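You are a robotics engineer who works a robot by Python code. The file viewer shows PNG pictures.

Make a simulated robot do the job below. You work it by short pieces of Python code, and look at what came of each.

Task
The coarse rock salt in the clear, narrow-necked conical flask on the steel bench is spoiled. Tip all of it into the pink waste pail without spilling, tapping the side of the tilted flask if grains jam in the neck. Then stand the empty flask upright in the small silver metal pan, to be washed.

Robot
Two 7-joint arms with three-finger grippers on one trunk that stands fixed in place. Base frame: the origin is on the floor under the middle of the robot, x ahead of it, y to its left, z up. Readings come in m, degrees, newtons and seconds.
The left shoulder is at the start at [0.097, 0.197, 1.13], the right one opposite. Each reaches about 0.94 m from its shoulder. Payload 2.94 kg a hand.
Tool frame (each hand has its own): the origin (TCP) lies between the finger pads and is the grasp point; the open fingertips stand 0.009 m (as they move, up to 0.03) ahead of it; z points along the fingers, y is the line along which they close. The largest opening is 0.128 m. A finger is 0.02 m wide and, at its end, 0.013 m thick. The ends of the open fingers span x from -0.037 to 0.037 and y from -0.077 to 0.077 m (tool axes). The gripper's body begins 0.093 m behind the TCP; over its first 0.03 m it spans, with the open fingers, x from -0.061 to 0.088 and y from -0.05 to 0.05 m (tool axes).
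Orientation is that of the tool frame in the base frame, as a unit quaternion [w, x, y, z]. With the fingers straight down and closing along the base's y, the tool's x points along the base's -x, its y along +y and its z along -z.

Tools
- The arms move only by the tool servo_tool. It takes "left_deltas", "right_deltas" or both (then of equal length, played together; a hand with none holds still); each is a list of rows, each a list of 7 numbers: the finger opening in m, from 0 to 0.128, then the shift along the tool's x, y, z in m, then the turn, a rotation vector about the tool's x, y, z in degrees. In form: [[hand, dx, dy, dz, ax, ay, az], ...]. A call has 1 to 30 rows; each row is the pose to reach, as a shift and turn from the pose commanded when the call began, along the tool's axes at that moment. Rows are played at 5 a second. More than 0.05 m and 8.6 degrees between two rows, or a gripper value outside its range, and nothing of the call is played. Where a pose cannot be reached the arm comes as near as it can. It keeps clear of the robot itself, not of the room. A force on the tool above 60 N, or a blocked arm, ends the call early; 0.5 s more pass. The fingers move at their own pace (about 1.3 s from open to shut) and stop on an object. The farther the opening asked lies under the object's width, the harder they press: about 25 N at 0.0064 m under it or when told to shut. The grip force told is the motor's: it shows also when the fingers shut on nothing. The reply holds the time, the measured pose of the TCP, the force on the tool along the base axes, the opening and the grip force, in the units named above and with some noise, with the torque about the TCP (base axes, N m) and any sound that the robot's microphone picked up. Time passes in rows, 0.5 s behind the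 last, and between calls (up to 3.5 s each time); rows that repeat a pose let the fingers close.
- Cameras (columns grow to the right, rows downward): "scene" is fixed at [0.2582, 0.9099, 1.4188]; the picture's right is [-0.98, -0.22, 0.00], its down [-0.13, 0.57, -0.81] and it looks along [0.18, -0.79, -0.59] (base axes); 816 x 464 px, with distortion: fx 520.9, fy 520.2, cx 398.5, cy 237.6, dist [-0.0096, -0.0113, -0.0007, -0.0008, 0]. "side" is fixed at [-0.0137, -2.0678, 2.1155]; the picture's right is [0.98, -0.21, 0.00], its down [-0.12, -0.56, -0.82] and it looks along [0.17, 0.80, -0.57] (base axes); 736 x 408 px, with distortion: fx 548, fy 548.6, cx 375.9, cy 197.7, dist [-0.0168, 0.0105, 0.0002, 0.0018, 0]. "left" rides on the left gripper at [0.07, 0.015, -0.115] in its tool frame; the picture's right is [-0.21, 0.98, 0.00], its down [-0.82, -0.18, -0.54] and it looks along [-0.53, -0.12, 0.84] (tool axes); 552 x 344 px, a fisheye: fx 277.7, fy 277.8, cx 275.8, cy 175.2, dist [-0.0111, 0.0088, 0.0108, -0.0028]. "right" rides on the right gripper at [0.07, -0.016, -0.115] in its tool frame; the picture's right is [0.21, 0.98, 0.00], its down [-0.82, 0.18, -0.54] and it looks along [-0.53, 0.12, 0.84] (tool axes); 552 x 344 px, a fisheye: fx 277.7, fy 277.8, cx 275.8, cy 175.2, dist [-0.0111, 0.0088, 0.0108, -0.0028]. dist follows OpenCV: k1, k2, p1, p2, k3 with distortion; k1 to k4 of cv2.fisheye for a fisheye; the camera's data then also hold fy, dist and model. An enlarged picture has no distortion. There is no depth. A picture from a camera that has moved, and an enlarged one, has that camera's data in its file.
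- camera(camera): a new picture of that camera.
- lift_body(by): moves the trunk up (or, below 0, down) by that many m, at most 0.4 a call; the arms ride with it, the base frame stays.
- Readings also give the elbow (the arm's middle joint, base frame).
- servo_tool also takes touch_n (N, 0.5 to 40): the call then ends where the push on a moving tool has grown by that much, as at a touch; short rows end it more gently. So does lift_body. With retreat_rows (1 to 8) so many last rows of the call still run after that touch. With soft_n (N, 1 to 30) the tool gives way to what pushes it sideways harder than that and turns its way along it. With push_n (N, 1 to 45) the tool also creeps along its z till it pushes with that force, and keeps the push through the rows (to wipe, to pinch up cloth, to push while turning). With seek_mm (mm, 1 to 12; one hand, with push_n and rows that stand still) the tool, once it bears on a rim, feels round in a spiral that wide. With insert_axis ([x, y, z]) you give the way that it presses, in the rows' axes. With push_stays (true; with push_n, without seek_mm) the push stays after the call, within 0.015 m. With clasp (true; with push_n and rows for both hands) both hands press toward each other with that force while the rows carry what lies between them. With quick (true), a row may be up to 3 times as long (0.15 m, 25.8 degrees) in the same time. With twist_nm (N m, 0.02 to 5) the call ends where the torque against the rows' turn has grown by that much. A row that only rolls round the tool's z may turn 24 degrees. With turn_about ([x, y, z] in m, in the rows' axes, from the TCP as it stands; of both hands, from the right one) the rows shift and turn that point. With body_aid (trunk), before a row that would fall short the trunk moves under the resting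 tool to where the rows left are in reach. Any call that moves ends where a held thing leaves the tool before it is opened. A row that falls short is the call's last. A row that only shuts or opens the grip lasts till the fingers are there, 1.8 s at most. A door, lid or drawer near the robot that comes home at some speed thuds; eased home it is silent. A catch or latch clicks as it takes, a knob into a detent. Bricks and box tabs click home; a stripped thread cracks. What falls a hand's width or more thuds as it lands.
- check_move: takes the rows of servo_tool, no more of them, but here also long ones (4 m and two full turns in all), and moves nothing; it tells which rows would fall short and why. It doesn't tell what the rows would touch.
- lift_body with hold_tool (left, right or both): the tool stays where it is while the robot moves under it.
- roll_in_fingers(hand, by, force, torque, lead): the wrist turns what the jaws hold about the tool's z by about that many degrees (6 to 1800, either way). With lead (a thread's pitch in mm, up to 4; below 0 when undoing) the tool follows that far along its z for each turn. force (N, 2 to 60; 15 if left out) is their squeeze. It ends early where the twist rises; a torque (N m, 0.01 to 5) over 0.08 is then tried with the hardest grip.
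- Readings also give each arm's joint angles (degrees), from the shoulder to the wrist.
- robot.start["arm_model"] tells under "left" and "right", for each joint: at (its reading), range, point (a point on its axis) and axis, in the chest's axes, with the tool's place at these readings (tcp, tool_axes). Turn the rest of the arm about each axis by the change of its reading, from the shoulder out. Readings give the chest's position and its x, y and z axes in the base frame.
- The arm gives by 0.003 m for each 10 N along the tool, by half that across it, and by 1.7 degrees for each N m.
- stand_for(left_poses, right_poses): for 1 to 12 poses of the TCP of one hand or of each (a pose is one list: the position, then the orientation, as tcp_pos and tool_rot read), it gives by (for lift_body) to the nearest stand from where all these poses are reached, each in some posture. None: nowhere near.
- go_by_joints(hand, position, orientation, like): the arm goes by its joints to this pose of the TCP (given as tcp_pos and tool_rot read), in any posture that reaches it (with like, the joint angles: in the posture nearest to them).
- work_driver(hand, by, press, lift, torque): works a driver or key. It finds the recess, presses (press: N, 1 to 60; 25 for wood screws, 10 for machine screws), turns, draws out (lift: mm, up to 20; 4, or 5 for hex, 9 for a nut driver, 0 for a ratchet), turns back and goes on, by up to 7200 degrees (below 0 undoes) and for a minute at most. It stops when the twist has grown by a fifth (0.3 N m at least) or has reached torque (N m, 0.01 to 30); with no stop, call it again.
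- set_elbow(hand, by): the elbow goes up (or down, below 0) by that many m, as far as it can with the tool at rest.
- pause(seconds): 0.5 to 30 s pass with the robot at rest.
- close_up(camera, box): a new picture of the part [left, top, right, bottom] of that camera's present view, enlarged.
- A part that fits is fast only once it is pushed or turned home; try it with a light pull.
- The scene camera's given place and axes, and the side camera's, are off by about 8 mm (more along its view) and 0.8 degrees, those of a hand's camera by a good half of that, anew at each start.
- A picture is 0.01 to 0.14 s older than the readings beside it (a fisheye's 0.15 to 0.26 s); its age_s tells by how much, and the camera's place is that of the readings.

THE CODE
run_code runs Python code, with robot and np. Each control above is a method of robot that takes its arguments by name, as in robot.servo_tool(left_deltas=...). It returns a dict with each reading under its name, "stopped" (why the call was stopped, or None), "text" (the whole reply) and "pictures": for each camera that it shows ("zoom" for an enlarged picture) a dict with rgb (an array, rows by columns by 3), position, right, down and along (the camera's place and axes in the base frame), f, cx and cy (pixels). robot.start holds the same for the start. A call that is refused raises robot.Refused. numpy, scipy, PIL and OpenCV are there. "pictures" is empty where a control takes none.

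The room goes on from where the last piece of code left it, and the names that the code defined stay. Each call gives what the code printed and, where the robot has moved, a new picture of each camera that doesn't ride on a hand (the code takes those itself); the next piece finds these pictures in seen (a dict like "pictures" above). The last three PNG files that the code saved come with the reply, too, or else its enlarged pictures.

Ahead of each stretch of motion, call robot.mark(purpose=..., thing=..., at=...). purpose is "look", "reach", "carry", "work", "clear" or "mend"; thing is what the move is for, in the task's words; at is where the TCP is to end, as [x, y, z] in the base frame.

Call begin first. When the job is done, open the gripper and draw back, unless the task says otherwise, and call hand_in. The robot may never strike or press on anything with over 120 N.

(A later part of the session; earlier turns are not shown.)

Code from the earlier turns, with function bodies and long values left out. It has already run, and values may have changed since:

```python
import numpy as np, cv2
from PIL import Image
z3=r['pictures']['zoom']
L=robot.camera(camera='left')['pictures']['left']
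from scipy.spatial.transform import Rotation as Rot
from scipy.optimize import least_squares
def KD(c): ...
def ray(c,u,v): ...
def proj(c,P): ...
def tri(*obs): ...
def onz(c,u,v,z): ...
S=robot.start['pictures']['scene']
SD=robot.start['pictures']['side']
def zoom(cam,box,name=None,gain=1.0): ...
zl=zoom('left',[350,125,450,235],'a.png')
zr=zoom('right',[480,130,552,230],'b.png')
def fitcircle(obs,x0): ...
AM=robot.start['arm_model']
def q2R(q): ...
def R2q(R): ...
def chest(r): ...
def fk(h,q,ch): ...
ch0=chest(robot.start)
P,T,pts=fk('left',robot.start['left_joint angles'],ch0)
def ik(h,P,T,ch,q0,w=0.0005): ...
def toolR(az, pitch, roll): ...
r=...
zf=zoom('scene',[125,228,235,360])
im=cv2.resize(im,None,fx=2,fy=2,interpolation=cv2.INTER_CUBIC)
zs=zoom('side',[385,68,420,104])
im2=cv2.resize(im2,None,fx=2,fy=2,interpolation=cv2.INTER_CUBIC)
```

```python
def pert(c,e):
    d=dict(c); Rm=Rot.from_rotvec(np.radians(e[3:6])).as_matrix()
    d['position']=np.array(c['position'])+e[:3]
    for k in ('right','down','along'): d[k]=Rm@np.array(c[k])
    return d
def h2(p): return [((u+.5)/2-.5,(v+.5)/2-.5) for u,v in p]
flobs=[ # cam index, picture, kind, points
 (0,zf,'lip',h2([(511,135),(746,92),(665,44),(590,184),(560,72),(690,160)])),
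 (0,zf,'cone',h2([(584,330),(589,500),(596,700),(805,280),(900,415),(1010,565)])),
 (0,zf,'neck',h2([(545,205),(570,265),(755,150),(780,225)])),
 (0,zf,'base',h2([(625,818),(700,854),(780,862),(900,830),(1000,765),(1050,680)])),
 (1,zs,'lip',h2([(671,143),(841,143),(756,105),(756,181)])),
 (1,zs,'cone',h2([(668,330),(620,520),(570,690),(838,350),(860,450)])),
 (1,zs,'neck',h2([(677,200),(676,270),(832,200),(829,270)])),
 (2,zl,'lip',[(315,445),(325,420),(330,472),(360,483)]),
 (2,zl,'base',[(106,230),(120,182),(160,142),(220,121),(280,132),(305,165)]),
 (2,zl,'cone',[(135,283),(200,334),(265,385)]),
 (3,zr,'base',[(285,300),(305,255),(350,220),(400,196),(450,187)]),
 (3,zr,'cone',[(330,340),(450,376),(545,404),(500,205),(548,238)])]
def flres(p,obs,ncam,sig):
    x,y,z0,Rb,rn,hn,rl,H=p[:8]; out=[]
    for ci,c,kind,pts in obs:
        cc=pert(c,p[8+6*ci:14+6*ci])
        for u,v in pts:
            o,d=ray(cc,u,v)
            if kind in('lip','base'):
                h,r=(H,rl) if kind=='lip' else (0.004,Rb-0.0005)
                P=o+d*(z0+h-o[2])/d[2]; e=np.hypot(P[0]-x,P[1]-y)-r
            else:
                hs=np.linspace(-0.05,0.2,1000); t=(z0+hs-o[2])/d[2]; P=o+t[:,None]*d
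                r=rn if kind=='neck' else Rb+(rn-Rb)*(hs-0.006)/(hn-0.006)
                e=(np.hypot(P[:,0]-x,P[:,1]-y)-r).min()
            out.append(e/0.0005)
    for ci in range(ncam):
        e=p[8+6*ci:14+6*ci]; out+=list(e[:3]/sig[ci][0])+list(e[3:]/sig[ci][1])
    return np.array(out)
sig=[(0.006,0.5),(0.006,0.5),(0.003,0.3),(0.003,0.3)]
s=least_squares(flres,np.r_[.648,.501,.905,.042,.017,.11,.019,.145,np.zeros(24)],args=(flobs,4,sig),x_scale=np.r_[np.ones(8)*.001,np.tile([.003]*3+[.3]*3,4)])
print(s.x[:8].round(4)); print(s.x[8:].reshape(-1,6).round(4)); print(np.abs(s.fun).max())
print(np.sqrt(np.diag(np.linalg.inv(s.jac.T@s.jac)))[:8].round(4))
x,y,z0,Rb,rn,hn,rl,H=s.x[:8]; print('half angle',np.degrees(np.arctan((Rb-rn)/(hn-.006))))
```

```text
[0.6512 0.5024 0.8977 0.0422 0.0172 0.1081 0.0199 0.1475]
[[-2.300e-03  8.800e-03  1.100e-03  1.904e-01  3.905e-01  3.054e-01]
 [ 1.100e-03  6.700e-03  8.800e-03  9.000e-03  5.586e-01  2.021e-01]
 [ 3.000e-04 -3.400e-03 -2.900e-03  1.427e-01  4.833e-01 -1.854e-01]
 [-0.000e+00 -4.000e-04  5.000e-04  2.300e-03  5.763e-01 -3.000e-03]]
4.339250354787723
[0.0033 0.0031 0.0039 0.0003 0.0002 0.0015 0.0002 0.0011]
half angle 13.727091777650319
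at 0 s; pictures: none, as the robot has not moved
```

```python
FL=np.array([0.651,0.502,0.900])
def graspR(az,p,cam_up,lean=10.):
    az=np.radians(az); t=np.array([np.cos(az),np.sin(az),0]); Z=np.array([0,0,1.])
    u=np.cross(t,Z) if cam_up else np.cross(Z,t)
    l=np.radians(lean); n=np.cos(l)*u+np.sin(l)*Z; g=-np.sin(l)*u+np.cos(l)*Z
    p=np.radians(p); z=np.cos(p)*t-np.sin(p)*g
    return np.stack([np.cross(n,z),n,z],1)
def slerp(A,B,s): return Rot.from_rotvec(Rot.from_matrix(B@A.T).as_rotvec()*s).as_matrix()@A
def mkch(x,z,pitch): return np.array([x,0,z]),Rot.from_euler('y',pitch,degrees=True).as_matrix()
def track(h,way,q,n=15,verbose=True):
    for (P0,R0,c0),(P1,R1,c1) in zip(way[:-1],way[1:]):
        worst=0;q0=q.copy()
        for s in np.linspace(0,1,n+1)[1:]:
            ch=(c0[0]+(c1[0]-c0[0])*s,slerp(c0[1],c1[1],s))
            q,e=ik(h,P0+(P1-P0)*s,slerp(R0,R1,s),ch,q,w=0.002); worst=max(worst,e)
        pts=fk(h,q,c1)[2]
        if verbose: print(np.round(P1,2),q.round(0),'err %.3f'%worst,'elbow',pts[3].round(2),'wrist',pts[5].round(2))
    return q
P0=np.array(robot.start['left_tcp_pos']);R0=q2R(robot.start['left_tool_rot']);q0=np.array(robot.start['left_joint angles'])
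low=mkch(0.14,0.844,50); high=mkch(0.0,1.244,20)
Rz=lambda a: Rot.from_euler('z',a,degrees=True).as_matrix()
def Rax(ax,a): return Rot.from_rotvec(np.array(ax)/np.linalg.norm(ax)*np.radians(a)).as_matrix()
for up in (True,False):
  for sgn in (1,-1):
    print('cam up',up,'sign',sgn)
    Rg=graspR(35,24,up); G=FL+[0,0,.085]
    Rp=Rz(-85)@Rg; ax=[np.cos(np.radians(-50)),np.sin(np.radians(-50)),-0.15]
    Pp=np.array([.6,-.48,.68])
    way=[(P0,R0,ch0),(G-0.12*Rg[:,2],Rg,ch0),(G,Rg,ch0),(G+[0,0,.08],Rg,ch0),(np.array([.65,-.2,1.0]),Rz(-65)@Rg,ch0),(np.array([.65,-.2,.7]),Rz(-65)@Rg,low),(Pp,Rp,low),(Pp,Rax(ax,sgn*80)@Rp,low),(Pp,Rax(ax,sgn*160)@Rp,low)]
    track('left',way,q0)
```

```text
cam up True sign 1
[0.56 0.45 1.03] [ 37. 132. -28. 139.  22. -62. -42.] err 0.000 elbow [0.16 0.48 1.35] wrist [0.37 0.34 1.13]
[0.65 0.5  0.98] [ 34. 102. -16. 117.  19. -61. -71.] err 0.000 elbow [0.18 0.55 1.18] wrist [0.46 0.39 1.08]
[0.65 0.5  1.06] [ 35. 118. -16. 117.  32. -55. -68.] err 0.000 elbow [0.18 0.52 1.28] wrist [0.46 0.39 1.16]
[ 0.65 -0.2   1.  ] [  93.   32.  -55.  111.   16.  -69. -112.] err 0.000 elbow [0.44 0.25 1.  ] wrist [ 0.47 -0.08  1.1 ]
[ 0.65 -0.2   0.7 ] [ 105.   32.  -52.  123.   11.  -83. -114.] err 0.000 elbow [0.5  0.23 0.65] wrist [ 0.47 -0.08  0.8 ]
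[ 0.6  -0.48  0.68] [ 118.    2.  -61.   81.   14.  -58. -121.] err 0.000 elbow [0.48 0.02 0.69] wrist [ 0.47 -0.3   0.78]
[ 0.6  -0.48  0.68] [ 139.   -1.  -89.   77.    9.  -71. -157.] err 0.000 elbow [ 0.49 -0.02  0.8 ] wrist [ 0.41 -0.35  0.74]
[ 0.6  -0.48  0.68] [ 169.  -19. -140.   74.   16.  -70. -171.] err 0.010 elbow [ 0.38 -0.12  0.91] wrist [ 0.43 -0.32  0.65]
cam up True sign -1
[0.56 0.45 1.03] [ 37. 132. -28. 139.  22. -62. -42.] err 0.000 elbow [0.16 0.48 1.35] wrist [0.37 0.34 1.13]
[0.65 0.5  0.98] [ 34. 102. -16. 117.  19. -61. -71.] err 0.000 elbow [0.18 0.55 1.18] wrist [0.46 0.39 1.08]
[0.65 0.5  1.06] [ 35. 118. -16. 117.  32. -55. -68.] err 0.000 elbow [0.18 0.52 1.28] wrist [0.46 0.39 1.16]
[ 0.65 -0.2   1.  ] [  93.   32.  -55.  111.   16.  -69. -112.] err 0.000 elbow [0.44 0.25 1.  ] wrist [ 0.47 -0.08  1.1 ]
[ 0.65 -0.2   0.7 ] [ 105.   32.  -52.  123.   11.  -83. -114.] err 0.000 elbow [0.5  0.23 0.65] wrist [ 0.47 -0.08  0.8 ]
[ 0.6  -0.48  0.68] [ 118.    2.  -61.   81.   14.  -58. -121.] err 0.000 elbow [0.48 0.02 0.69] wrist [ 0.47 -0.3   0.78]
[ 0.6  -0.48  0.68] [ 91. -10. -36.  82.  16. -37. -88.] err 0.000 elbow [0.37 0.01 0.57] wrist [ 0.5  -0.26  0.71]
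[ 0.6  -0.48  0.68] [ 77. -22. -31.  77. -23. -16.   3.] err 0.000 elbow [ 0.27 -0.03  0.55] wrist [ 0.45 -0.3   0.65]
cam up False sign 1
[0.57 0.43 1.03] [ 33.  86.   3. 136.  21. -97.  75.] err 0.000 elbow [0.18 0.55 1.09] wrist [0.4  0.29 1.13]
[0.65 0.5  0.98] [ 38.  82.  -5. 116.  15. -79.  70.] err 0.000 elbow [0.2  0.54 1.06] wrist [0.48 0.36 1.08]
[0.65 0.5  1.06] [ 42.  87.   0. 117.  25. -83.  65.] err 0.000 elbow [0.2  0.54 1.1 ] wrist [0.48 0.36 1.16]
[ 0.65 -0.2   1.  ] [ 92.  26. -53. 109.   8. -80.  49.] err 0.000 elbow [0.44 0.21 0.98] wrist [ 0.45 -0.11  1.1 ]
[ 0.65 -0.2   0.7 ] [104.  25. -52. 121.   2. -92.  46.] err 0.000 elbow [0.49 0.19 0.63] wrist [ 0.45 -0.11  0.8 ]
[ 0.6  -0.48  0.68] [116.  -3. -59.  80.   5. -66.  43.] err 0.000 elbow [ 0.46 -0.    0.68] wrist [ 0.45 -0.32  0.78]
[ 0.6  -0.48  0.68] [134.  -2. -90.  76.  -4. -73.   7.] err 0.000 elbow [ 0.48 -0.02  0.77] wrist [ 0.4  -0.35  0.71]
[ 0.6  -0.48  0.68] [ 152.   -3. -121.   77.  -11.  -69.  -30.] err 0.000 elbow [ 0.47 -0.04  0.86] wrist [ 0.44 -0.3   0.65]
cam up False sign -1
[0.57 0.43 1.03] [ 33.  86.   3. 136.  21. -97.  75.] err 0.000 elbow [0.18 0.55 1.09] wrist [0.4  0.29 1.13]
[0.65 0.5  0.98] [ 38.  82.  -5. 116.  15. -79.  70.] err 0.000 elbow [0.2  0.54 1.06] wrist [0.48 0.36 1.08]
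[0.65 0.5  1.06] [ 42.  87.   0. 117.  25. -83.  65.] err 0.000 elbow [0.2  0.54 1.1 ] wrist [0.48 0.36 1.16]
[ 0.65 -0.2   1.  ] [ 92.  26. -53. 109.   8. -80.  49.] err 0.000 elbow [0.44 0.21 0.98] wrist [ 0.45 -0.11  1.1 ]
[ 0.65 -0.2   0.7 ] [104.  25. -52. 121.   2. -92.  46.] err 0.000 elbow [0.49 0.19 0.63] wrist [ 0.45 -0.11  0.8 ]
[ 0.6  -0.48  0.68] [116.  -3. -59.  80.   5. -66.  43.] err 0.000 elbow [ 0.46 -0.    0.68] wrist [ 0.45 -0.32  0.78]
[ 0.6  -0.48  0.68] [ 94. -12. -34.  82.  13. -48.  75.] err 0.000 elbow [ 0.37 -0.    0.58] wrist [ 0.5  -0.27  0.74]
[ 0.6  -0.48  0.68] [ 78. -22. -26.  79.  13. -22. 129.] err 0.000 elbow [ 0.28 -0.03  0.55] wrist [ 0.48 -0.28  0.66]
at 0 s; pictures: none, as the robot has not moved
```

```python
PIT=28
for az in (-20,-5,5,20,40):
    out=[]
    for x in (0.24,0.28,0.31):
        Rg=graspR(az,PIT,False); P=np.array([x,.44,.985])
        out.append(robot.stand_for(left_poses=[list(P)+R2q(Rg),list(P+[0,0,.08])+R2q(Rg)])['by'])
    print(az,out,Rg[:,2].round(2))
for ch in (ch0,high,mkch(-0.07,1.32,10)):
  for az in (-15,0,15):
    Rg=graspR(az,PIT,False); P=np.array([.30,.44,.985])
    for q_ in ([42,87,0,117,25,-83,65],[-20,60,0,130,25,-83,65]):
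        q,e=ik('left',P,Rg,ch,q_); pts=fk('left',q,ch)[2]
        print(az,q.round(0),round(e,3),pts[3].round(2),pts[5].round(2))
```

```text
-20 [0.0, 0.0, 0.0] [ 0.86 -0.23 -0.46]
-5 [-0.2, -0.2, -0.2] [ 0.89  0.   -0.46]
5 [-0.2, -0.3, -0.3] [ 0.87  0.16 -0.46]
20 [-0.3, -0.3, -0.3] [ 0.8   0.38 -0.46]
40 [None, None, None] [ 0.62  0.63 -0.46]
-15 [-31.  26.  69. 143. 102. -50. -40.] 0.0 [-0.22  0.37  1.  ] [0.09 0.48 1.1 ]
-15 [-65.  43.  60. 142. -29.  15.  94.] 0.0 [-0.21  0.41  1.23] [0.09 0.48 1.09]
0 [-65.  43.  58. 143. 150.  -7. -81.] 0.032 [-0.21  0.41  1.23] [0.09 0.47 1.09]
0 [-65.  43.  58. 143. -30.   7. 100.] 0.032 [-0.21  0.41  1.23] [0.09 0.47 1.09]
15 [-65.  44.  55. 143. -54.  -1. 128.] 0.067 [-0.21  0.42  1.23] [0.09 0.47 1.07]
15 [-65.  44.  55. 143. -54.  -1. 128.] 0.067 [-0.21  0.42  1.23] [0.09 0.47 1.07]
-15 [-23.  23.  49. 136.  81. -55. -43.] 0.0 [-0.21  0.36  1.  ] [0.09 0.48 1.1 ]
-15 [-30.  30.  45. 135.  83. -44. -41.] 0.0 [-0.23  0.39  1.04] [0.09 0.48 1.1 ]
0 [-49.  51.  32. 143.  12. -22.  42.] 0.0 [-0.23  0.47  1.19] [0.09 0.42 1.1 ]
0 [-49.  52.  32. 143.   9. -22.  45.] 0.0 [-0.23  0.47  1.19] [0.09 0.42 1.09]
15 [-65.  84.  25. 143. -39. -53. 114.] 0.023 [-0.09  0.54  1.31] [0.1  0.39 1.08]
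15 [-65.  84.  25. 143. -39. -53. 114.] 0.023 [-0.09  0.54  1.31] [0.1  0.39 1.08]
-15 [-41.  68.  12. 122.   6.  -5.  46.] 0.0 [-0.2   0.53  1.25] [0.09 0.48 1.09]
-15 [-41.  67.  12. 122.   6.  -5.  45.] 0.0 [-0.2   0.53  1.25] [0.09 0.48 1.09]
0 [-36.  58.  10. 130.  -3. -26.  52.] 0.0 [-0.22  0.5   1.19] [0.09 0.42 1.09]
0 [-36.  57.  11. 130.  -0. -26.  48.] 0.0 [-0.23  0.49  1.19] [0.09 0.42 1.09]
15 [-30.  65.  -2. 135. -18. -51.  76.] 0.0 [-0.18  0.52  1.2 ] [0.1  0.37 1.09]
15 [-30.  53.   4. 135. -12. -48.  60.] 0.0 [-0.21  0.48  1.15] [0.1  0.37 1.09]
at 0 s; pictures: scene, side
```

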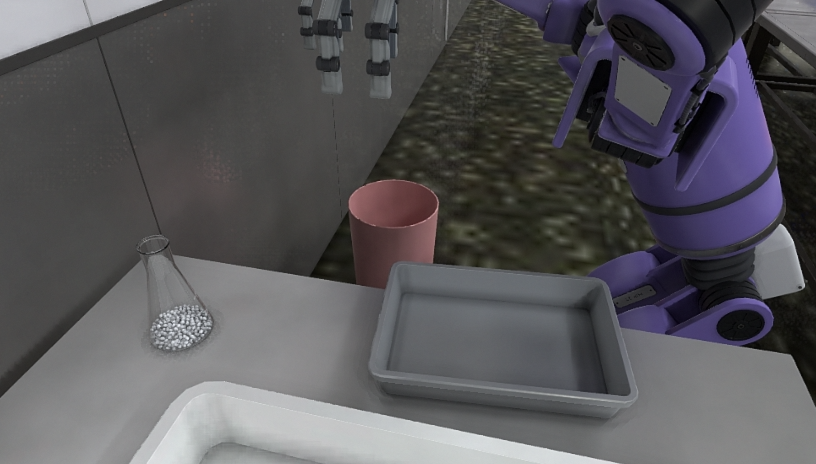

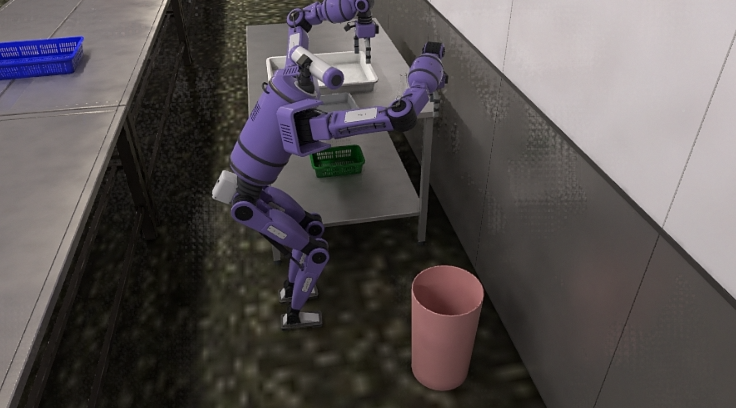

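```python
import time
t=time.time()
for pit in (28,40):
  for az in (-30,-15,-5,5,20):
    out=[]
    for dz in (0,0.07):
      for x in (0.26,0.31):
        Rg=graspR(az,pit,False); P=np.array([x,.45,.985+dz])
        out.append(robot.stand_for(left_poses=[list(P)+R2q(Rg)])['by'])
    print(pit,az,out)
print(time.time()-t)
for x in (0.9,0.95,1.0,1.05,1.1,1.15,1.2,1.25,1.3):
    print(x,[robot.stand_for(left_poses=[[x,.197,z]+R2q(toolR(0,0,180))])['by'] for z in (0.7,0.85,1.0,1.15,1.35,1.5)])
```

```text
28 -30 [0.0, 0.0, 0.0, 0.0]
28 -15 [0.0, 0.0, 0.0, 0.0]
28 -5 [0.0, 0.1, -0.1, -0.1]
28 5 [0.1, 0.1, -0.2, -0.2]
28 20 [-0.3, -0.3, -0.2, -0.2]
40 -30 [0.0, 0.0, 0.0, 0.0]
40 -15 [0.0, 0.0, 0.0, 0.0]
40 -5 [0.1, 0.1, -0.1, -0.1]
40 5 [-0.2, -0.2, -0.2, -0.2]
40 20 [-0.3, -0.3, -0.2, -0.2]
5.917919635772705
0.9 [-0.3, -0.2, -0.1, 0.0, 0.1, 0.1]
0.95 [-0.3, -0.3, -0.2, -0.1, 0.1, None]
1.0 [-0.3, -0.3, -0.3, -0.1, None, None]
1.05 [-0.3, -0.3, -0.3, None, None, None]
1.1 [None, None, None, None, None, None]
1.15 [None, None, None, None, None, None]
1.2 [None, None, None, None, None, None]
1.25 [None, None, None, None, None, None]
1.3 [None, None, None, None, None, None]
at 0 s; pictures: scene, side
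```

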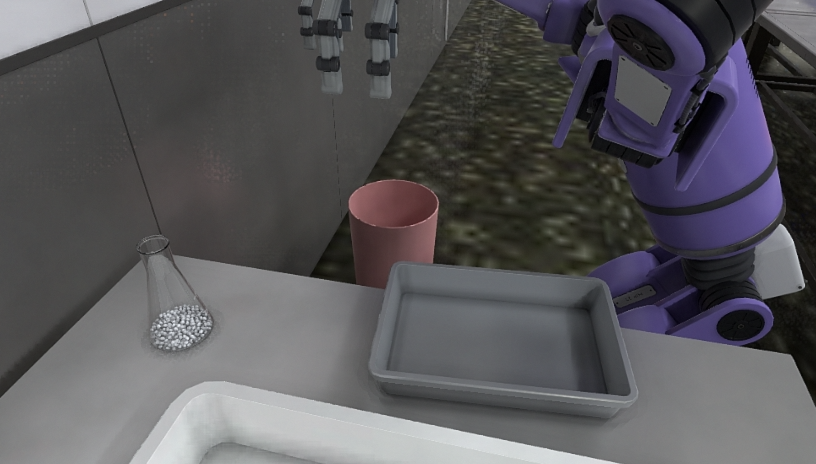

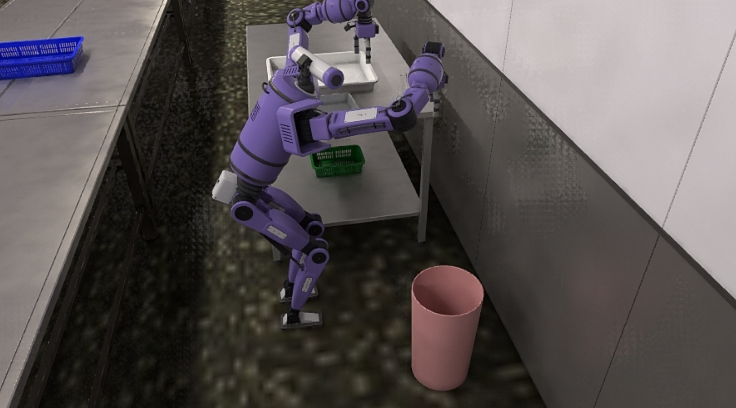

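```python
def totool(c,u,v,yv,P,T):
    o,d=ray(c,u,v); o=T.T@(o-P); d=T.T@d
    return (o+d*(yv-o[1])/d[1]).round(4)
for u,v in [(808,128),(808,205),(878,250),(882,158),(895,165),(893,255),(995,350),(1015,235),(812,332),(812,392),(850,452),(858,380)]:
    print(totool(L,u/2,v/2,0.064,P0,R0))
for u,v in [(308,345),(337,400),(300,468),(262,410),(248,437),(290,490),(245,592),(192,535)]:
    print(totool(L,u/2,v/2,-0.064,P0,R0))
cur={'left':(P0.copy(),R0.copy()),'right':(np.array(robot.start['right_tcp_pos']),q2R(robot.start['right_tool_rot']))}
def rows_for(h,poses,ops):
    P,T=cur[h]; out=[]
    if np.isscalar(ops): ops=[ops]*len(poses)
    for (p,t),o in zip(poses,ops):
        out.append([float(o)]+list(map(float,T.T@(p-P)))+list(map(float,np.degrees(Rot.from_matrix(T.T@t).as_rotvec()))))
    return out
def steps(h,poses):
    seq=[cur[h]]+poses
    return max(np.linalg.norm(b[0]-a[0]) for a,b in zip(seq[:-1],seq[1:])).round(4),max(np.degrees(Rot.from_matrix(b[1]@a[1].T).magnitude()) for a,b in zip(seq[:-1],seq[1:])).round(2)
def ease(n,a=0.25):
    # trapezoid speed profile
    t=(np.arange(n)+.5)/n; v=np.minimum(1,np.minimum(t,1-t)/a); return np.cumsum(v)/v.sum()
def bez(pts,s):
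    pts=[np.array(p,float) for p in pts]
    while len(pts)>1: pts=[a+(b-a)*s for a,b in zip(pts[:-1],pts[1:])]
    return pts[0]
Rg=graspR(20,PIT,False)
G=FL+[0,0,0.086]+0.004*Rg[:,2]
PRE=G-0.11*Rg[:,2]
poses=[(bez([P0,(P0+PRE)/2+[0,0,.01],PRE],s),slerp(R0,Rg,s)) for s in ease(13)]
print(G,PRE,steps('left',poses))
print(robot.check_move(left_deltas=rows_for('left',poses+[(G,Rg)],0.128))['text'])
```

```text
[ 0.0442  0.064  -0.0065]
[ 0.0261  0.064  -0.0045]
[ 0.0287  0.064  -0.0361]
[ 0.0454  0.064  -0.0366]
[ 0.0453  0.064  -0.0406]
[ 0.0301  0.064  -0.0412]
[ 0.0297  0.064  -0.0695]
[ 0.0453  0.064  -0.069 ]
[-0.0057  0.064  -0.0075]
[-0.0228  0.064  -0.0099]
[-0.0212  0.064  -0.0347]
[-0.0017  0.064  -0.0332]
[ 0.0125 -0.064   0.0018]
[-0.0068 -0.064   0.0024]
[-0.0051 -0.064  -0.0271]
[ 0.0138 -0.064  -0.0277]
[ 0.0133 -0.064  -0.0365]
[-0.0051 -0.064  -0.0346]
[-0.0046 -0.064  -0.0643]
[ 0.0136 -0.064  -0.0645]
[0.65420727 0.50351437 0.98415064] [0.56600741 0.46186921 1.03500796] (np.float64(0.0283), np.float64(6.54))
every row is in reach
at 0 s; pictures: scene, side
```

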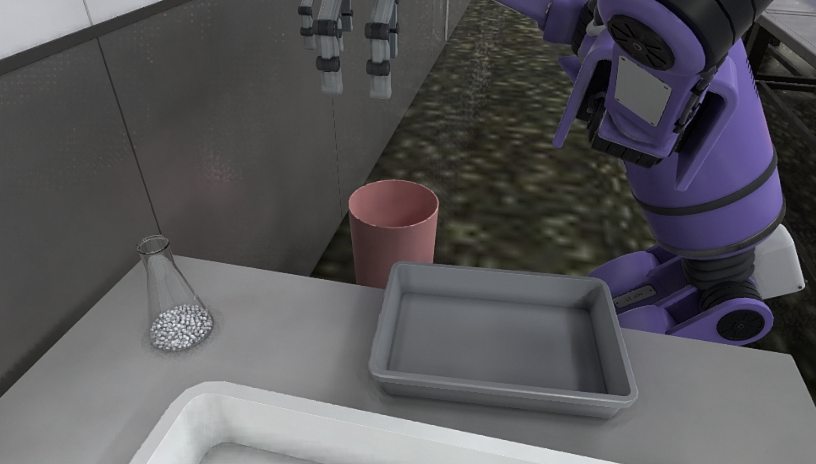

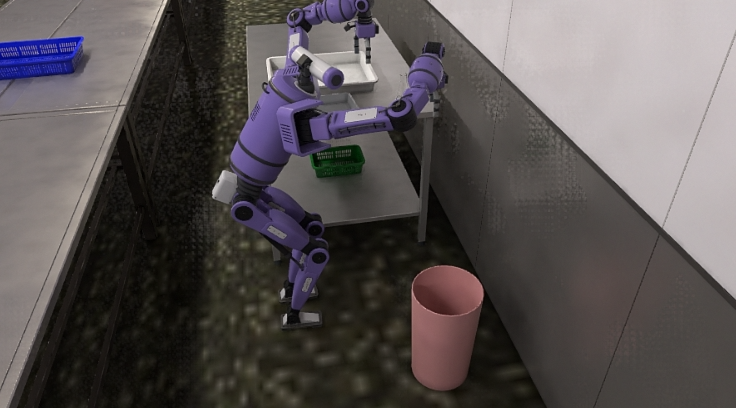

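```python
last=None
def show(r,hs=('left',)):
    print('t',r['time'],'stopped',r['stopped'])
    for h in hs:
        print(h,r[h+'_tcp_pos'],'F',r[h+'_wrist_force'],'T',r[h+'_torque'],'open',r[h+'_opening'],'grip',r[h+'_gripper_force'],'q',r[h+'_joint angles'],'elbow',r[h+'_elbow'])
        print('   err pos',(np.array(r[h+'_tcp_pos'])-cur[h][0]).round(4),'rot',np.degrees(Rot.from_matrix(q2R(r[h+'_tool_rot'])@cur[h][1].T).as_rotvec()).round(2))
    print('chest',r['chest position'],r['chest axes'][0],r['trunk travel left (down, up)'])
    for line in r['text'].split('\n'):
        if not line.startswith(('left_','right_','chest','time','trunk')): print('  >',line)
def go(left=None,right=None,lo=None,ro=None,**kw):
    global last
    args={}
    if left is not None: args['left_deltas']=rows_for('left',left,lo)
    if right is not None: args['right_deltas']=rows_for('right',right,ro)
    r=robot.servo_tool(**args,**kw); last=r
    for h,p in (('left',left),('right',right)):
        if p is None: continue
        cur[h]=p[-1] if not r['stopped'] else (np.array(r[h+'_tcp_pos']),q2R(r[h+'_tool_rot']))
    show(r,[h for h,p in (('left',left),('right',right)) if p is not None]); return r
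robot.mark(purpose='reach',thing='conical flask',at=list(map(float,G)))
r=go(left=poses,lo=0.128)
L2=robot.camera(camera='left')['pictures']['left']
Image.fromarray(L2['rgb']).resize((1104,688),Image.LANCZOS).save('a.png')
print(proj(L2,[FL,FL+[0,0,.147]]))
```

```text
t 3.1 stopped None
left [0.5654, 0.4619, 1.0366] F [-0.7, 0.7, 0.4] T [-0.01, 0.03, -0.03] open 0.128 grip 0.0 q [17.0, 72.8, 31.3, 133.6, 30.8, -80.6, 46.8] elbow [0.1161, 0.5477, 1.017]
   err pos [-0.0006  0.      0.0016] rot [ 0.07 -0.2  -0.01]
chest [0.0666, -0.0003, 1.1377] [0.8449, 0.0, -0.5349] [-0.35, 0.197]
  > left joints allow a turn about the tool's z of: [120.0, -160.0]
[[241.56550148  18.2572766 ]
 [301.79566348 170.38883209]]
at 3 s; pictures: scene, side, a.png
```

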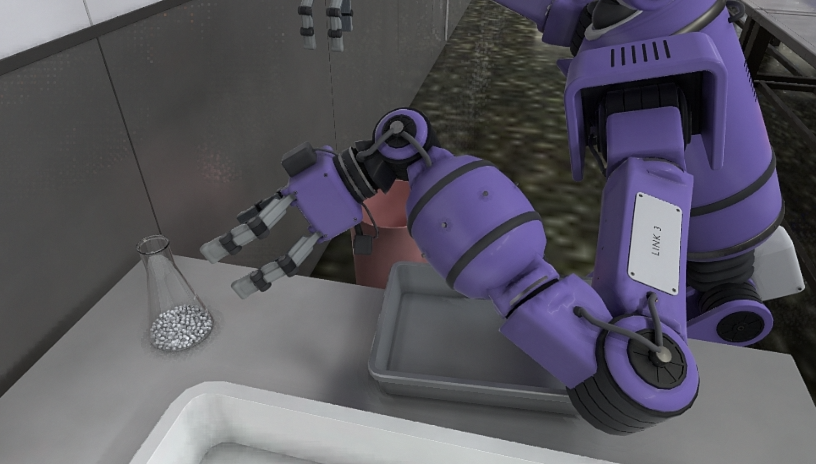

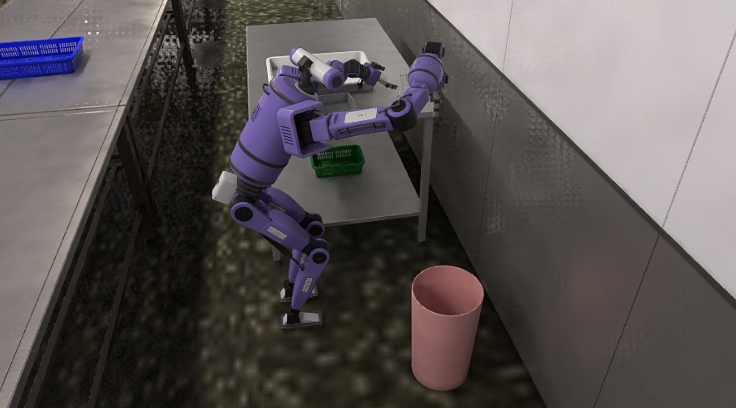

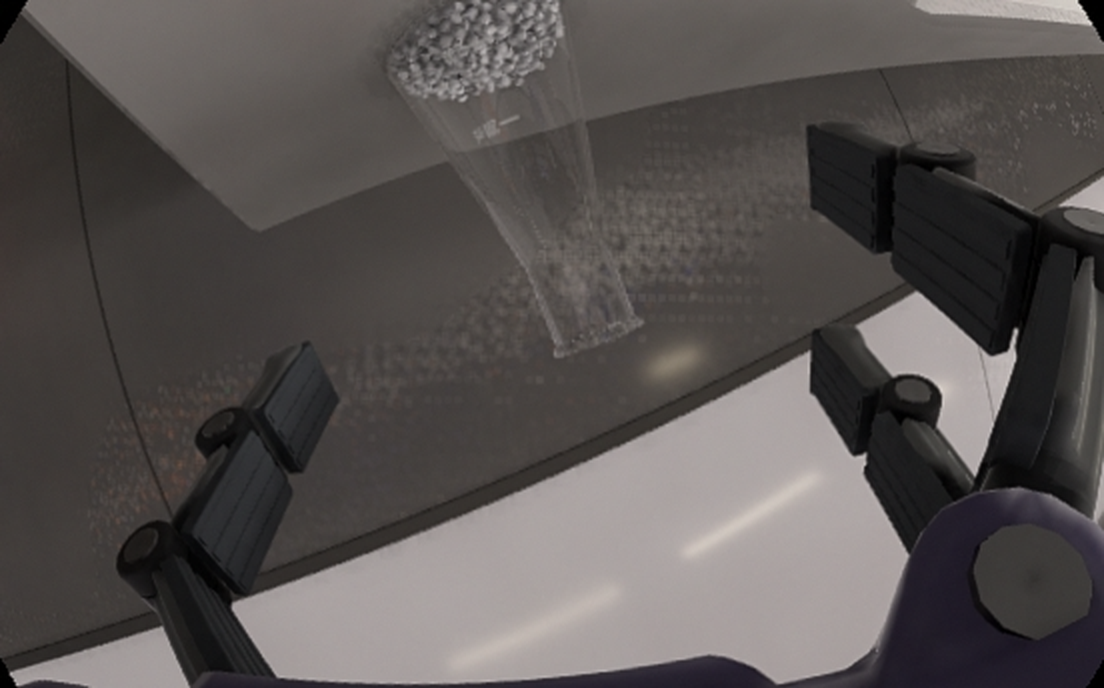

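```python
z3b=zoom('scene',[330,160,660,430])
Image.fromarray(np.vstack([z3['rgb'],z3b['rgb']])).save('a.png')
zl3=zoom('left',[170,0,360,190])
im=np.clip((zl3['rgb'].astype(float)-30)*2.2,0,255).astype(np.uint8)
Image.fromarray(cv2.resize(im,None,fx=2,fy=2,interpolation=cv2.INTER_CUBIC)).save('b.png')
zoom('side',[300,40,420,120],'c.png',1.4);
```

```text
at 3 s; pictures: a.png, b.png, c.png
```

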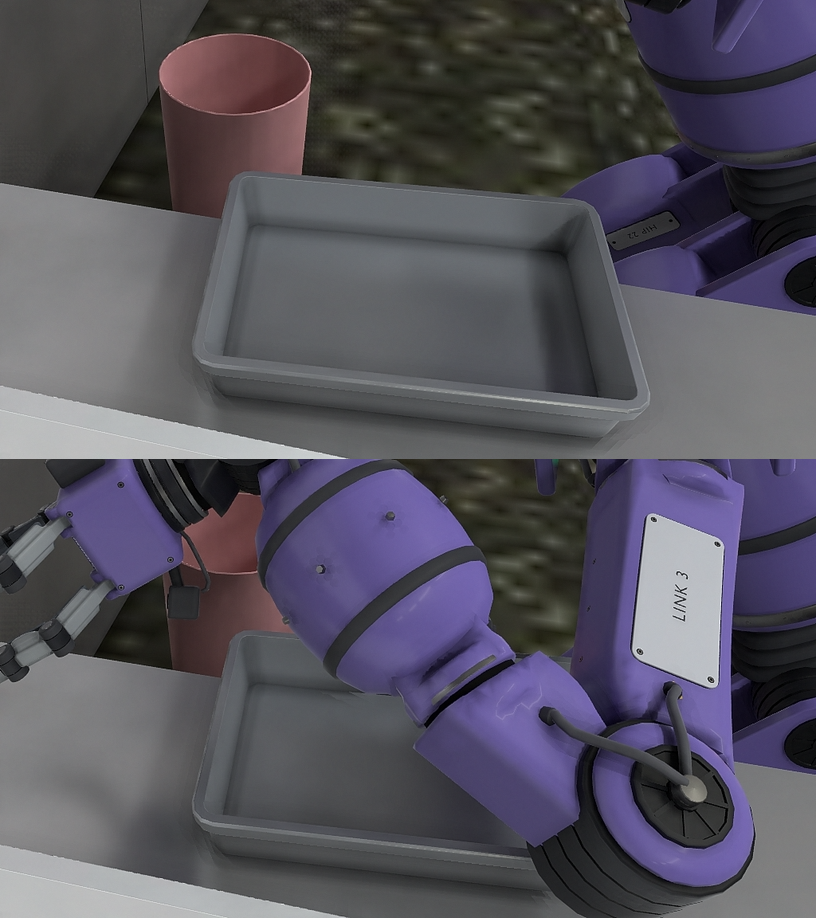

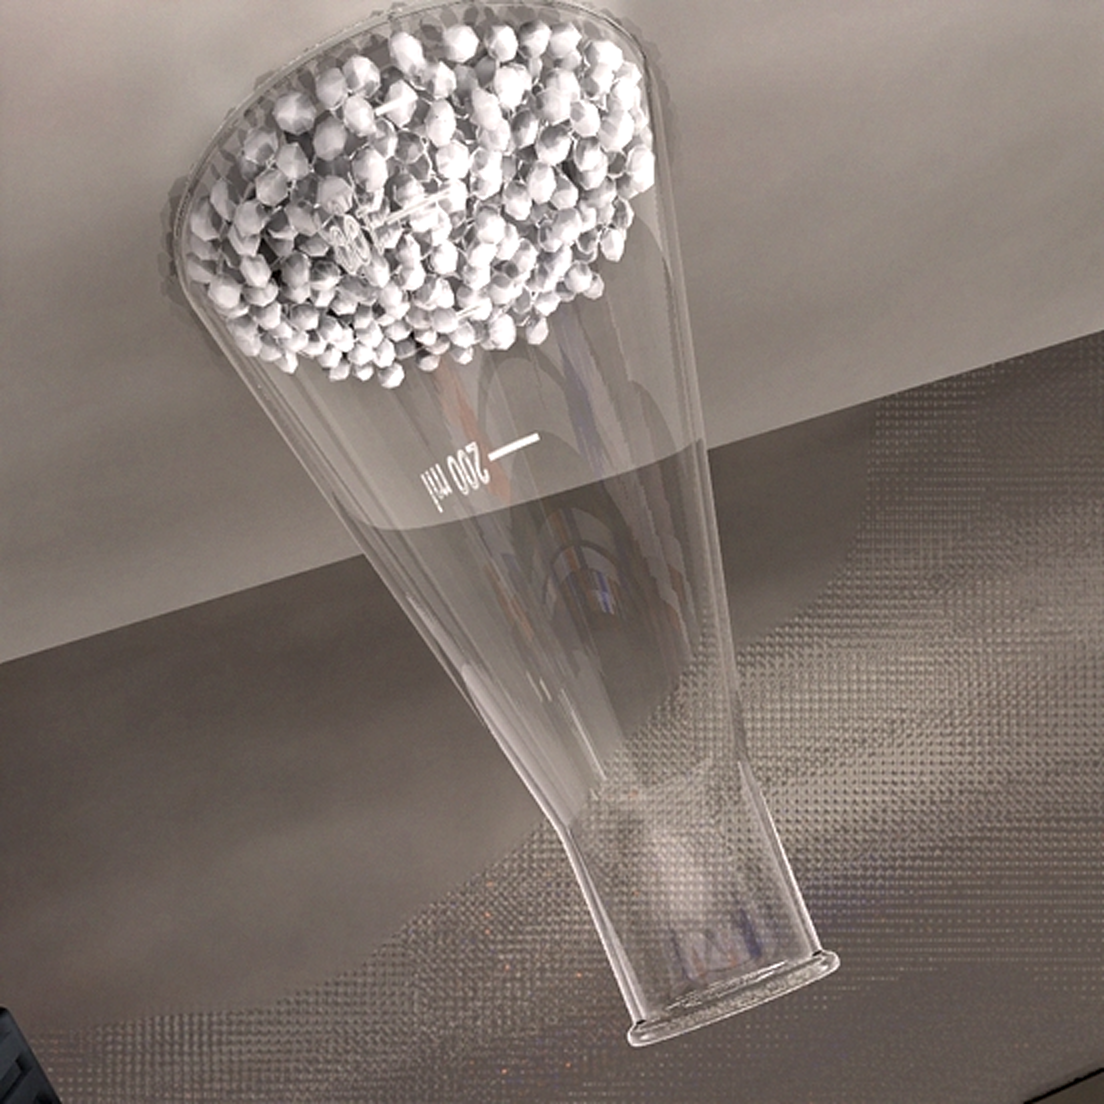

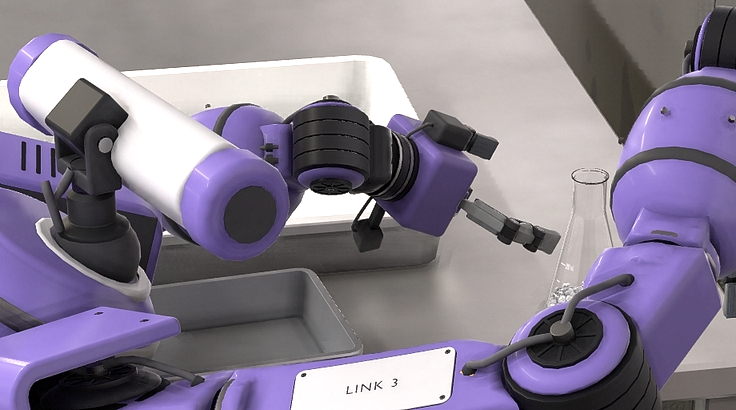

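```python
zA=zoom('left',[395,50,535,240],'a.png',2.5)
zB=zoom('left',[70,160,190,310],'b.png',2.5)
for n in ('a.png','b.png'):
    Image.open(n).resize((1104,1104),Image.BICUBIC).save(n)
Pn,Tn=np.array(last['left_tcp_pos']),q2R(last['left_tool_rot'])
```

```text
at 3 s; pictures: a.png, b.png
```

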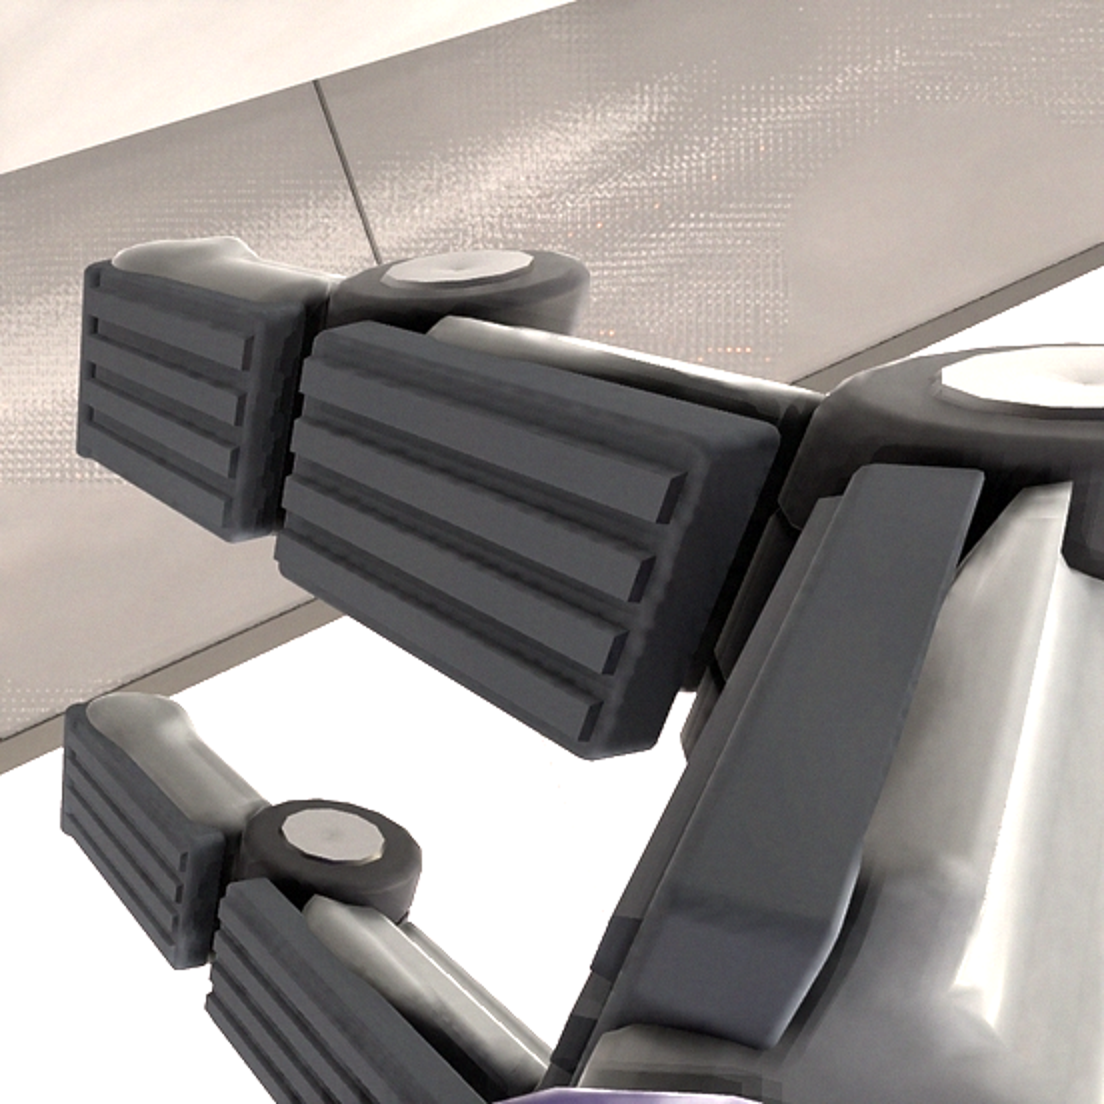

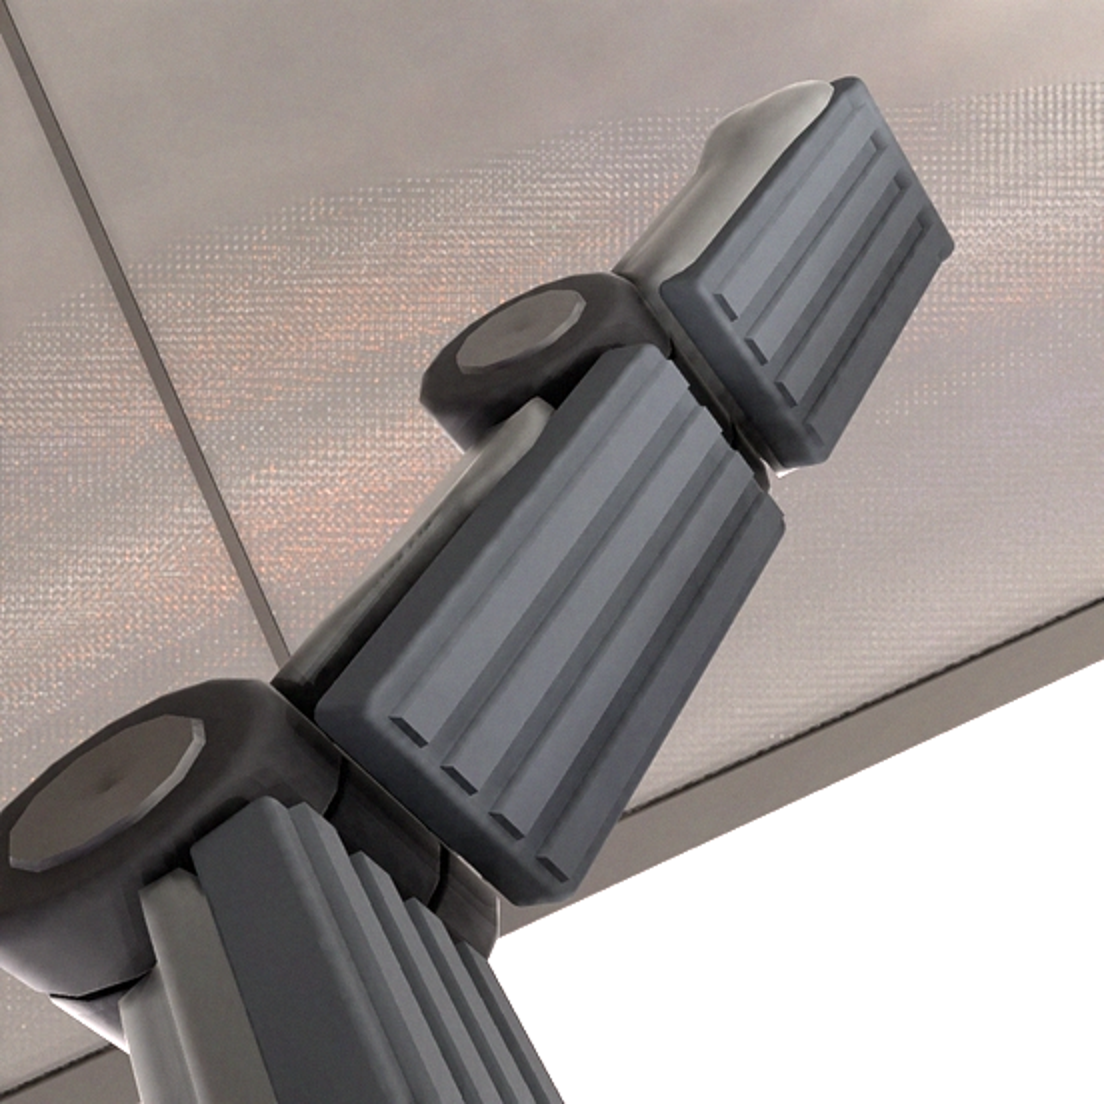

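```python
def pertc(c,e):
    B=np.stack([c['right'],c['down'],c['along']],1)
    return pert(c,np.r_[B@e[:3],B@e[3:]])
flobs2=flobs+[(2,zl3,'cone',h2([(205,320),(345,530),(500,750),(660,150),(703,430),(738,700)])),
              (2,zl3,'neck',h2([(580,890),(622,1000),(768,810),(812,930)])),
              (2,zl3,'base',h2([(176,240),(200,160),(270,80),(370,22),(620,25)]))]
lipends=h2([(626,1040),(840,960)])
pads=[(zA,+1,0.027,h2([(84,270),(77,455),(262,318),(226,537)])),(zA,+1,-0.027,h2([(66,712),(61,828),(195,835),(176,965)])),(zB,-1,0.0,h2([(861,80),(955,248),(700,287),(826,458)]))]
def flres2(p):
    x,y,z0,Rb,rn,hn,rl,H=p[:8]; out=[]
    for ci,c,kind,pts in flobs2:
        cc=pertc(c,p[8+6*ci:14+6*ci])
        for u,v in pts:
            o,d=ray(cc,u,v)
            if kind in('lip','base'):
                h,r=(H,rl) if kind=='lip' else (0.004,Rb-0.0005)
                P=o+d*(z0+h-o[2])/d[2]; e=np.hypot(P[0]-x,P[1]-y)-r
            else:
                t=np.linalg.norm(o-[x,y,z0+.07])+np.linspace(-.12,.12,2000); P=o+t[:,None]*d; hs=P[:,2]-z0
                r=rn if kind=='neck' else Rb+(rn-Rb)*(hs-0.006)/(hn-0.006)
                e=(np.hypot(P[:,0]-x,P[:,1]-y)-r).min()
            out.append(e/(0.0005 if ci!=3 else 0.002))
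    e=p[20:26]; cc=pertc(zl3,e)
    out+=list((proj(cc,[x,y,z0+H])[0]-np.mean(lipends,0))/2)
    zt,zb,hw,yy=p[32:36]
    for c,sg,xc,pts in pads:
        cc=pertc(c,e); Q=np.array([[xc+hw,sg*yy,zt],[xc-hw,sg*yy,zt],[xc+hw,sg*yy,zb],[xc-hw,sg*yy,zb]])
        out+=list(((proj(cc,Pn+Q@Tn.T)-np.array(pts))/3).ravel())
    out+=[(zt-.009)/.002,(yy-.0645)/.001]
    for ci in range(4):
        e=p[8+6*ci:14+6*ci]; out+=list(e[:3]/sig[ci][0])+list(e[3:]/sig[ci][1])
    return np.array(out)
s=least_squares(flres2,np.r_[.651,.502,.9,.042,.017,.108,.0199,.147,np.zeros(24),.009,-.022,.0095,.0645],x_scale=np.r_[np.ones(8)*.001,np.tile([.003]*3+[.3]*3,4),np.ones(4)*.001])
print(s.x[:8].round(4)); print(s.x[8:32].reshape(-1,6).round(4),s.x[32:].round(4)); print(np.abs(s.fun).max(),np.sqrt((s.fun**2).mean()))
print(np.sqrt(np.diag(np.linalg.inv(s.jac.T@s.jac)))[:8].round(4))
CE={'scene':s.x[8:14],'side':s.x[14:20],'left':s.x[20:26],'right':s.x[26:32]}
```

```text
[0.6557 0.4992 0.8982 0.0417 0.0172 0.1088 0.0198 0.1469]
[[-3.800e-03  3.800e-03 -1.600e-03 -1.354e-01 -1.338e-01 -4.157e-01]
 [-1.000e-04 -1.110e-02  7.000e-04 -1.252e-01 -3.718e-01  3.096e-01]
 [ 0.000e+00  2.400e-03  7.600e-03  5.877e-01 -5.024e-01  7.677e-01]
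 [-6.000e-04  4.000e-04  8.000e-04  2.750e-02 -1.054e-01  4.530e-02]] [ 0.0074 -0.022   0.0097  0.0655]
4.4304989035907 1.0388261706463124
[0.0011 0.0005 0.0008 0.0002 0.0002 0.0012 0.0002 0.0006]
at 3 s; pictures: none, as the robot has not moved
```

```python
FL=np.array([0.6555,0.4992,0.899])
def prof(h): return np.where(h>0.1435,0.0198,np.where(h>0.1088,0.0172,0.0417+(0.0172-0.0417)*(h-.006)/(.1088-.006)))
hh,aa=np.meshgrid(np.linspace(0.006,.147,283),np.linspace(0,2*np.pi,361))
SURF=np.stack([prof(hh)*np.cos(aa),prof(hh)*np.sin(aa),hh],-1).reshape(-1,3)
def contacts(Rg,Gf):
    Q=(SURF-Gf)@Rg; out=[]
    for xc,sg in ((.027,1),(-.027,1),(0,-1)):
        m=(abs(Q[:,0]-xc)<.0097)&(Q[:,2]<.025)&(Q[:,2]>-.04)
        i=np.argmax(sg*Q[m,1]); out.append(np.r_[Q[m][i],SURF[m][i][2]])
    return np.array(out)
for hgt in (0.080,0.086,0.09):
  for lean in (8,9,10,11,12):
    Rg=graspR(20,PIT,False,lean); Gf=np.array([0,0,hgt])+0.006*Rg[:,2]
    c=contacts(Rg,Gf); print(hgt,lean,c[:,1].round(4),'z',c[:,2].round(3),'h',c[:,3].round(3))
```

```text
0.08 8 [ 0.0275  0.0233 -0.03  ] z [ 0.016 -0.027  0.005] h [0.041 0.125 0.062]
0.08 9 [ 0.0267  0.024  -0.0304] z [ 0.016 -0.027  0.008] h [0.042 0.125 0.06 ]
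0.08 10 [ 0.0259  0.0249 -0.0309] z [ 0.015 -0.027  0.005] h [0.043 0.126 0.061]
0.08 11 [ 0.0252  0.0257 -0.0314] z [ 0.015 -0.027  0.006] h [0.043 0.126 0.06 ]
0.08 12 [ 0.0244  0.0265 -0.032 ] z [ 0.013 -0.028  0.006] h [0.044 0.127 0.059]
0.086 8 [ 0.0261  0.0233 -0.0285] z [ 0.015 -0.027  0.005] h [0.048 0.131 0.068]
0.086 9 [ 0.0253  0.024  -0.0289] z [ 0.015 -0.027  0.005] h [0.048 0.131 0.068]
0.086 10 [ 0.0245  0.0249 -0.0294] z [ 0.015 -0.027  0.006] h [0.048 0.132 0.067]
0.086 11 [ 0.0238  0.0257 -0.0298] z [ 0.014 -0.027  0.006] h [0.049 0.132 0.066]
0.086 12 [ 0.023   0.0265 -0.0304] z [ 0.014 -0.028  0.007] h [0.05  0.133 0.065]
0.09 8 [ 0.0252  0.0233 -0.0275] z [ 0.015 -0.027  0.005] h [0.051 0.135 0.072]
0.09 9 [ 0.0244  0.024  -0.0279] z [ 0.015 -0.027  0.005] h [0.052 0.135 0.072]
0.09 10 [ 0.0236  0.0249 -0.0283] z [ 0.014 -0.027  0.005] h [0.053 0.136 0.072]
0.09 11 [ 0.0229  0.0257 -0.0288] z [ 0.014 -0.027  0.006] h [0.053 0.136 0.07 ]
0.09 12 [ 0.0221  0.0265 -0.0293] z [ 0.013 -0.028  0.006] h [0.054 0.137 0.07 ]
at 3 s; pictures: none, as the robot has not moved
```

```python
Rg=graspR(20,PIT,False,9.8)
G=FL+[0,0,0.086]+0.006*Rg[:,2]-0.0023*Rg[:,1]
robot.mark(purpose='reach',thing='conical flask',at=list(map(float,G)))
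r=robot.set_elbow(hand='left',by=0.16); last=r; show(r)
```

```text
t 4.7 stopped None
left [0.5652, 0.462, 1.0371] F [0.2, -0.3, -0.2] T [0.01, 0.0, 0.05] open 0.128 grip 0.0 q [-16.8, 92.3, 48.8, 131.9, 32.5, -66.6, 69.5] elbow [0.0983, 0.5637, 1.1631]
   err pos [-0.0008  0.0001  0.0021] rot [-0.08 -0.23  0.03]
chest [0.0659, 0.0003, 1.1361] [0.8442, 0.0, -0.536] [-0.344, 0.203]
at 5 s; pictures: scene, side
```

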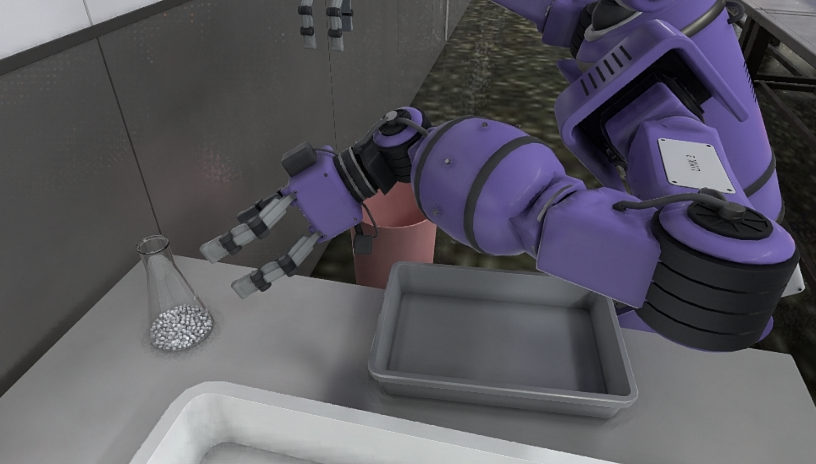

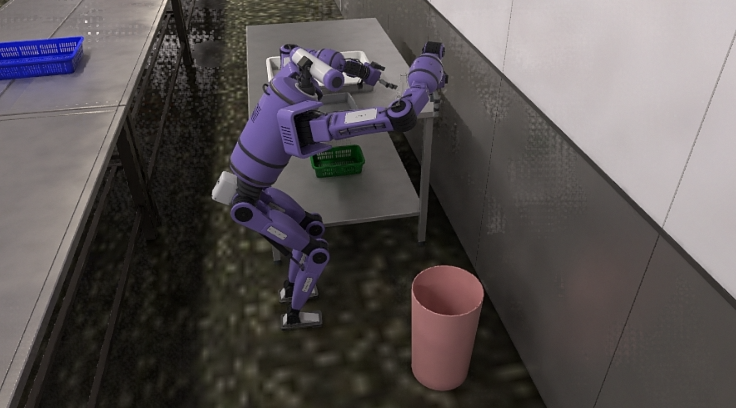

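```python
Pa,Ra=cur['left']; n=8
poses=[(Pa+(G-Pa)*s,slerp(Ra,Rg,min(1,s*2))) for s in ease(n,0.35)]
ops=list(np.linspace(0.128,0.085,n+1)[1:])
r=go(left=poses,lo=ops)
L3=robot.camera(camera='left')['pictures']['left']
Image.fromarray(L3['rgb']).resize((1104,688),Image.LANCZOS).save('a.png')
zf2=zoom('scene',[110,190,290,360],'b.png',1.5)
```

```text
t 6.7 stopped None
left [0.6595, 0.4994, 0.9813] F [0.2, 0.4, -0.3] T [0.0, 0.01, 0.0] open 0.0848 grip 0.1 q [-16.5, 112.1, 30.4, 111.7, 25.1, -49.0, 89.6] elbow [0.19, 0.5288, 1.2293]
   err pos [-0.0016  0.0001 -0.0005] rot [ 0.13 -0.07  0.2 ]
chest [0.0661, 0.0004, 1.1362] [0.8441, 0.0, -0.5361] [-0.344, 0.203]
  > left joints allow a turn about the tool's z of: [310.0, -20.0]
at 7 s; pictures: scene, side, a.png, b.png
```

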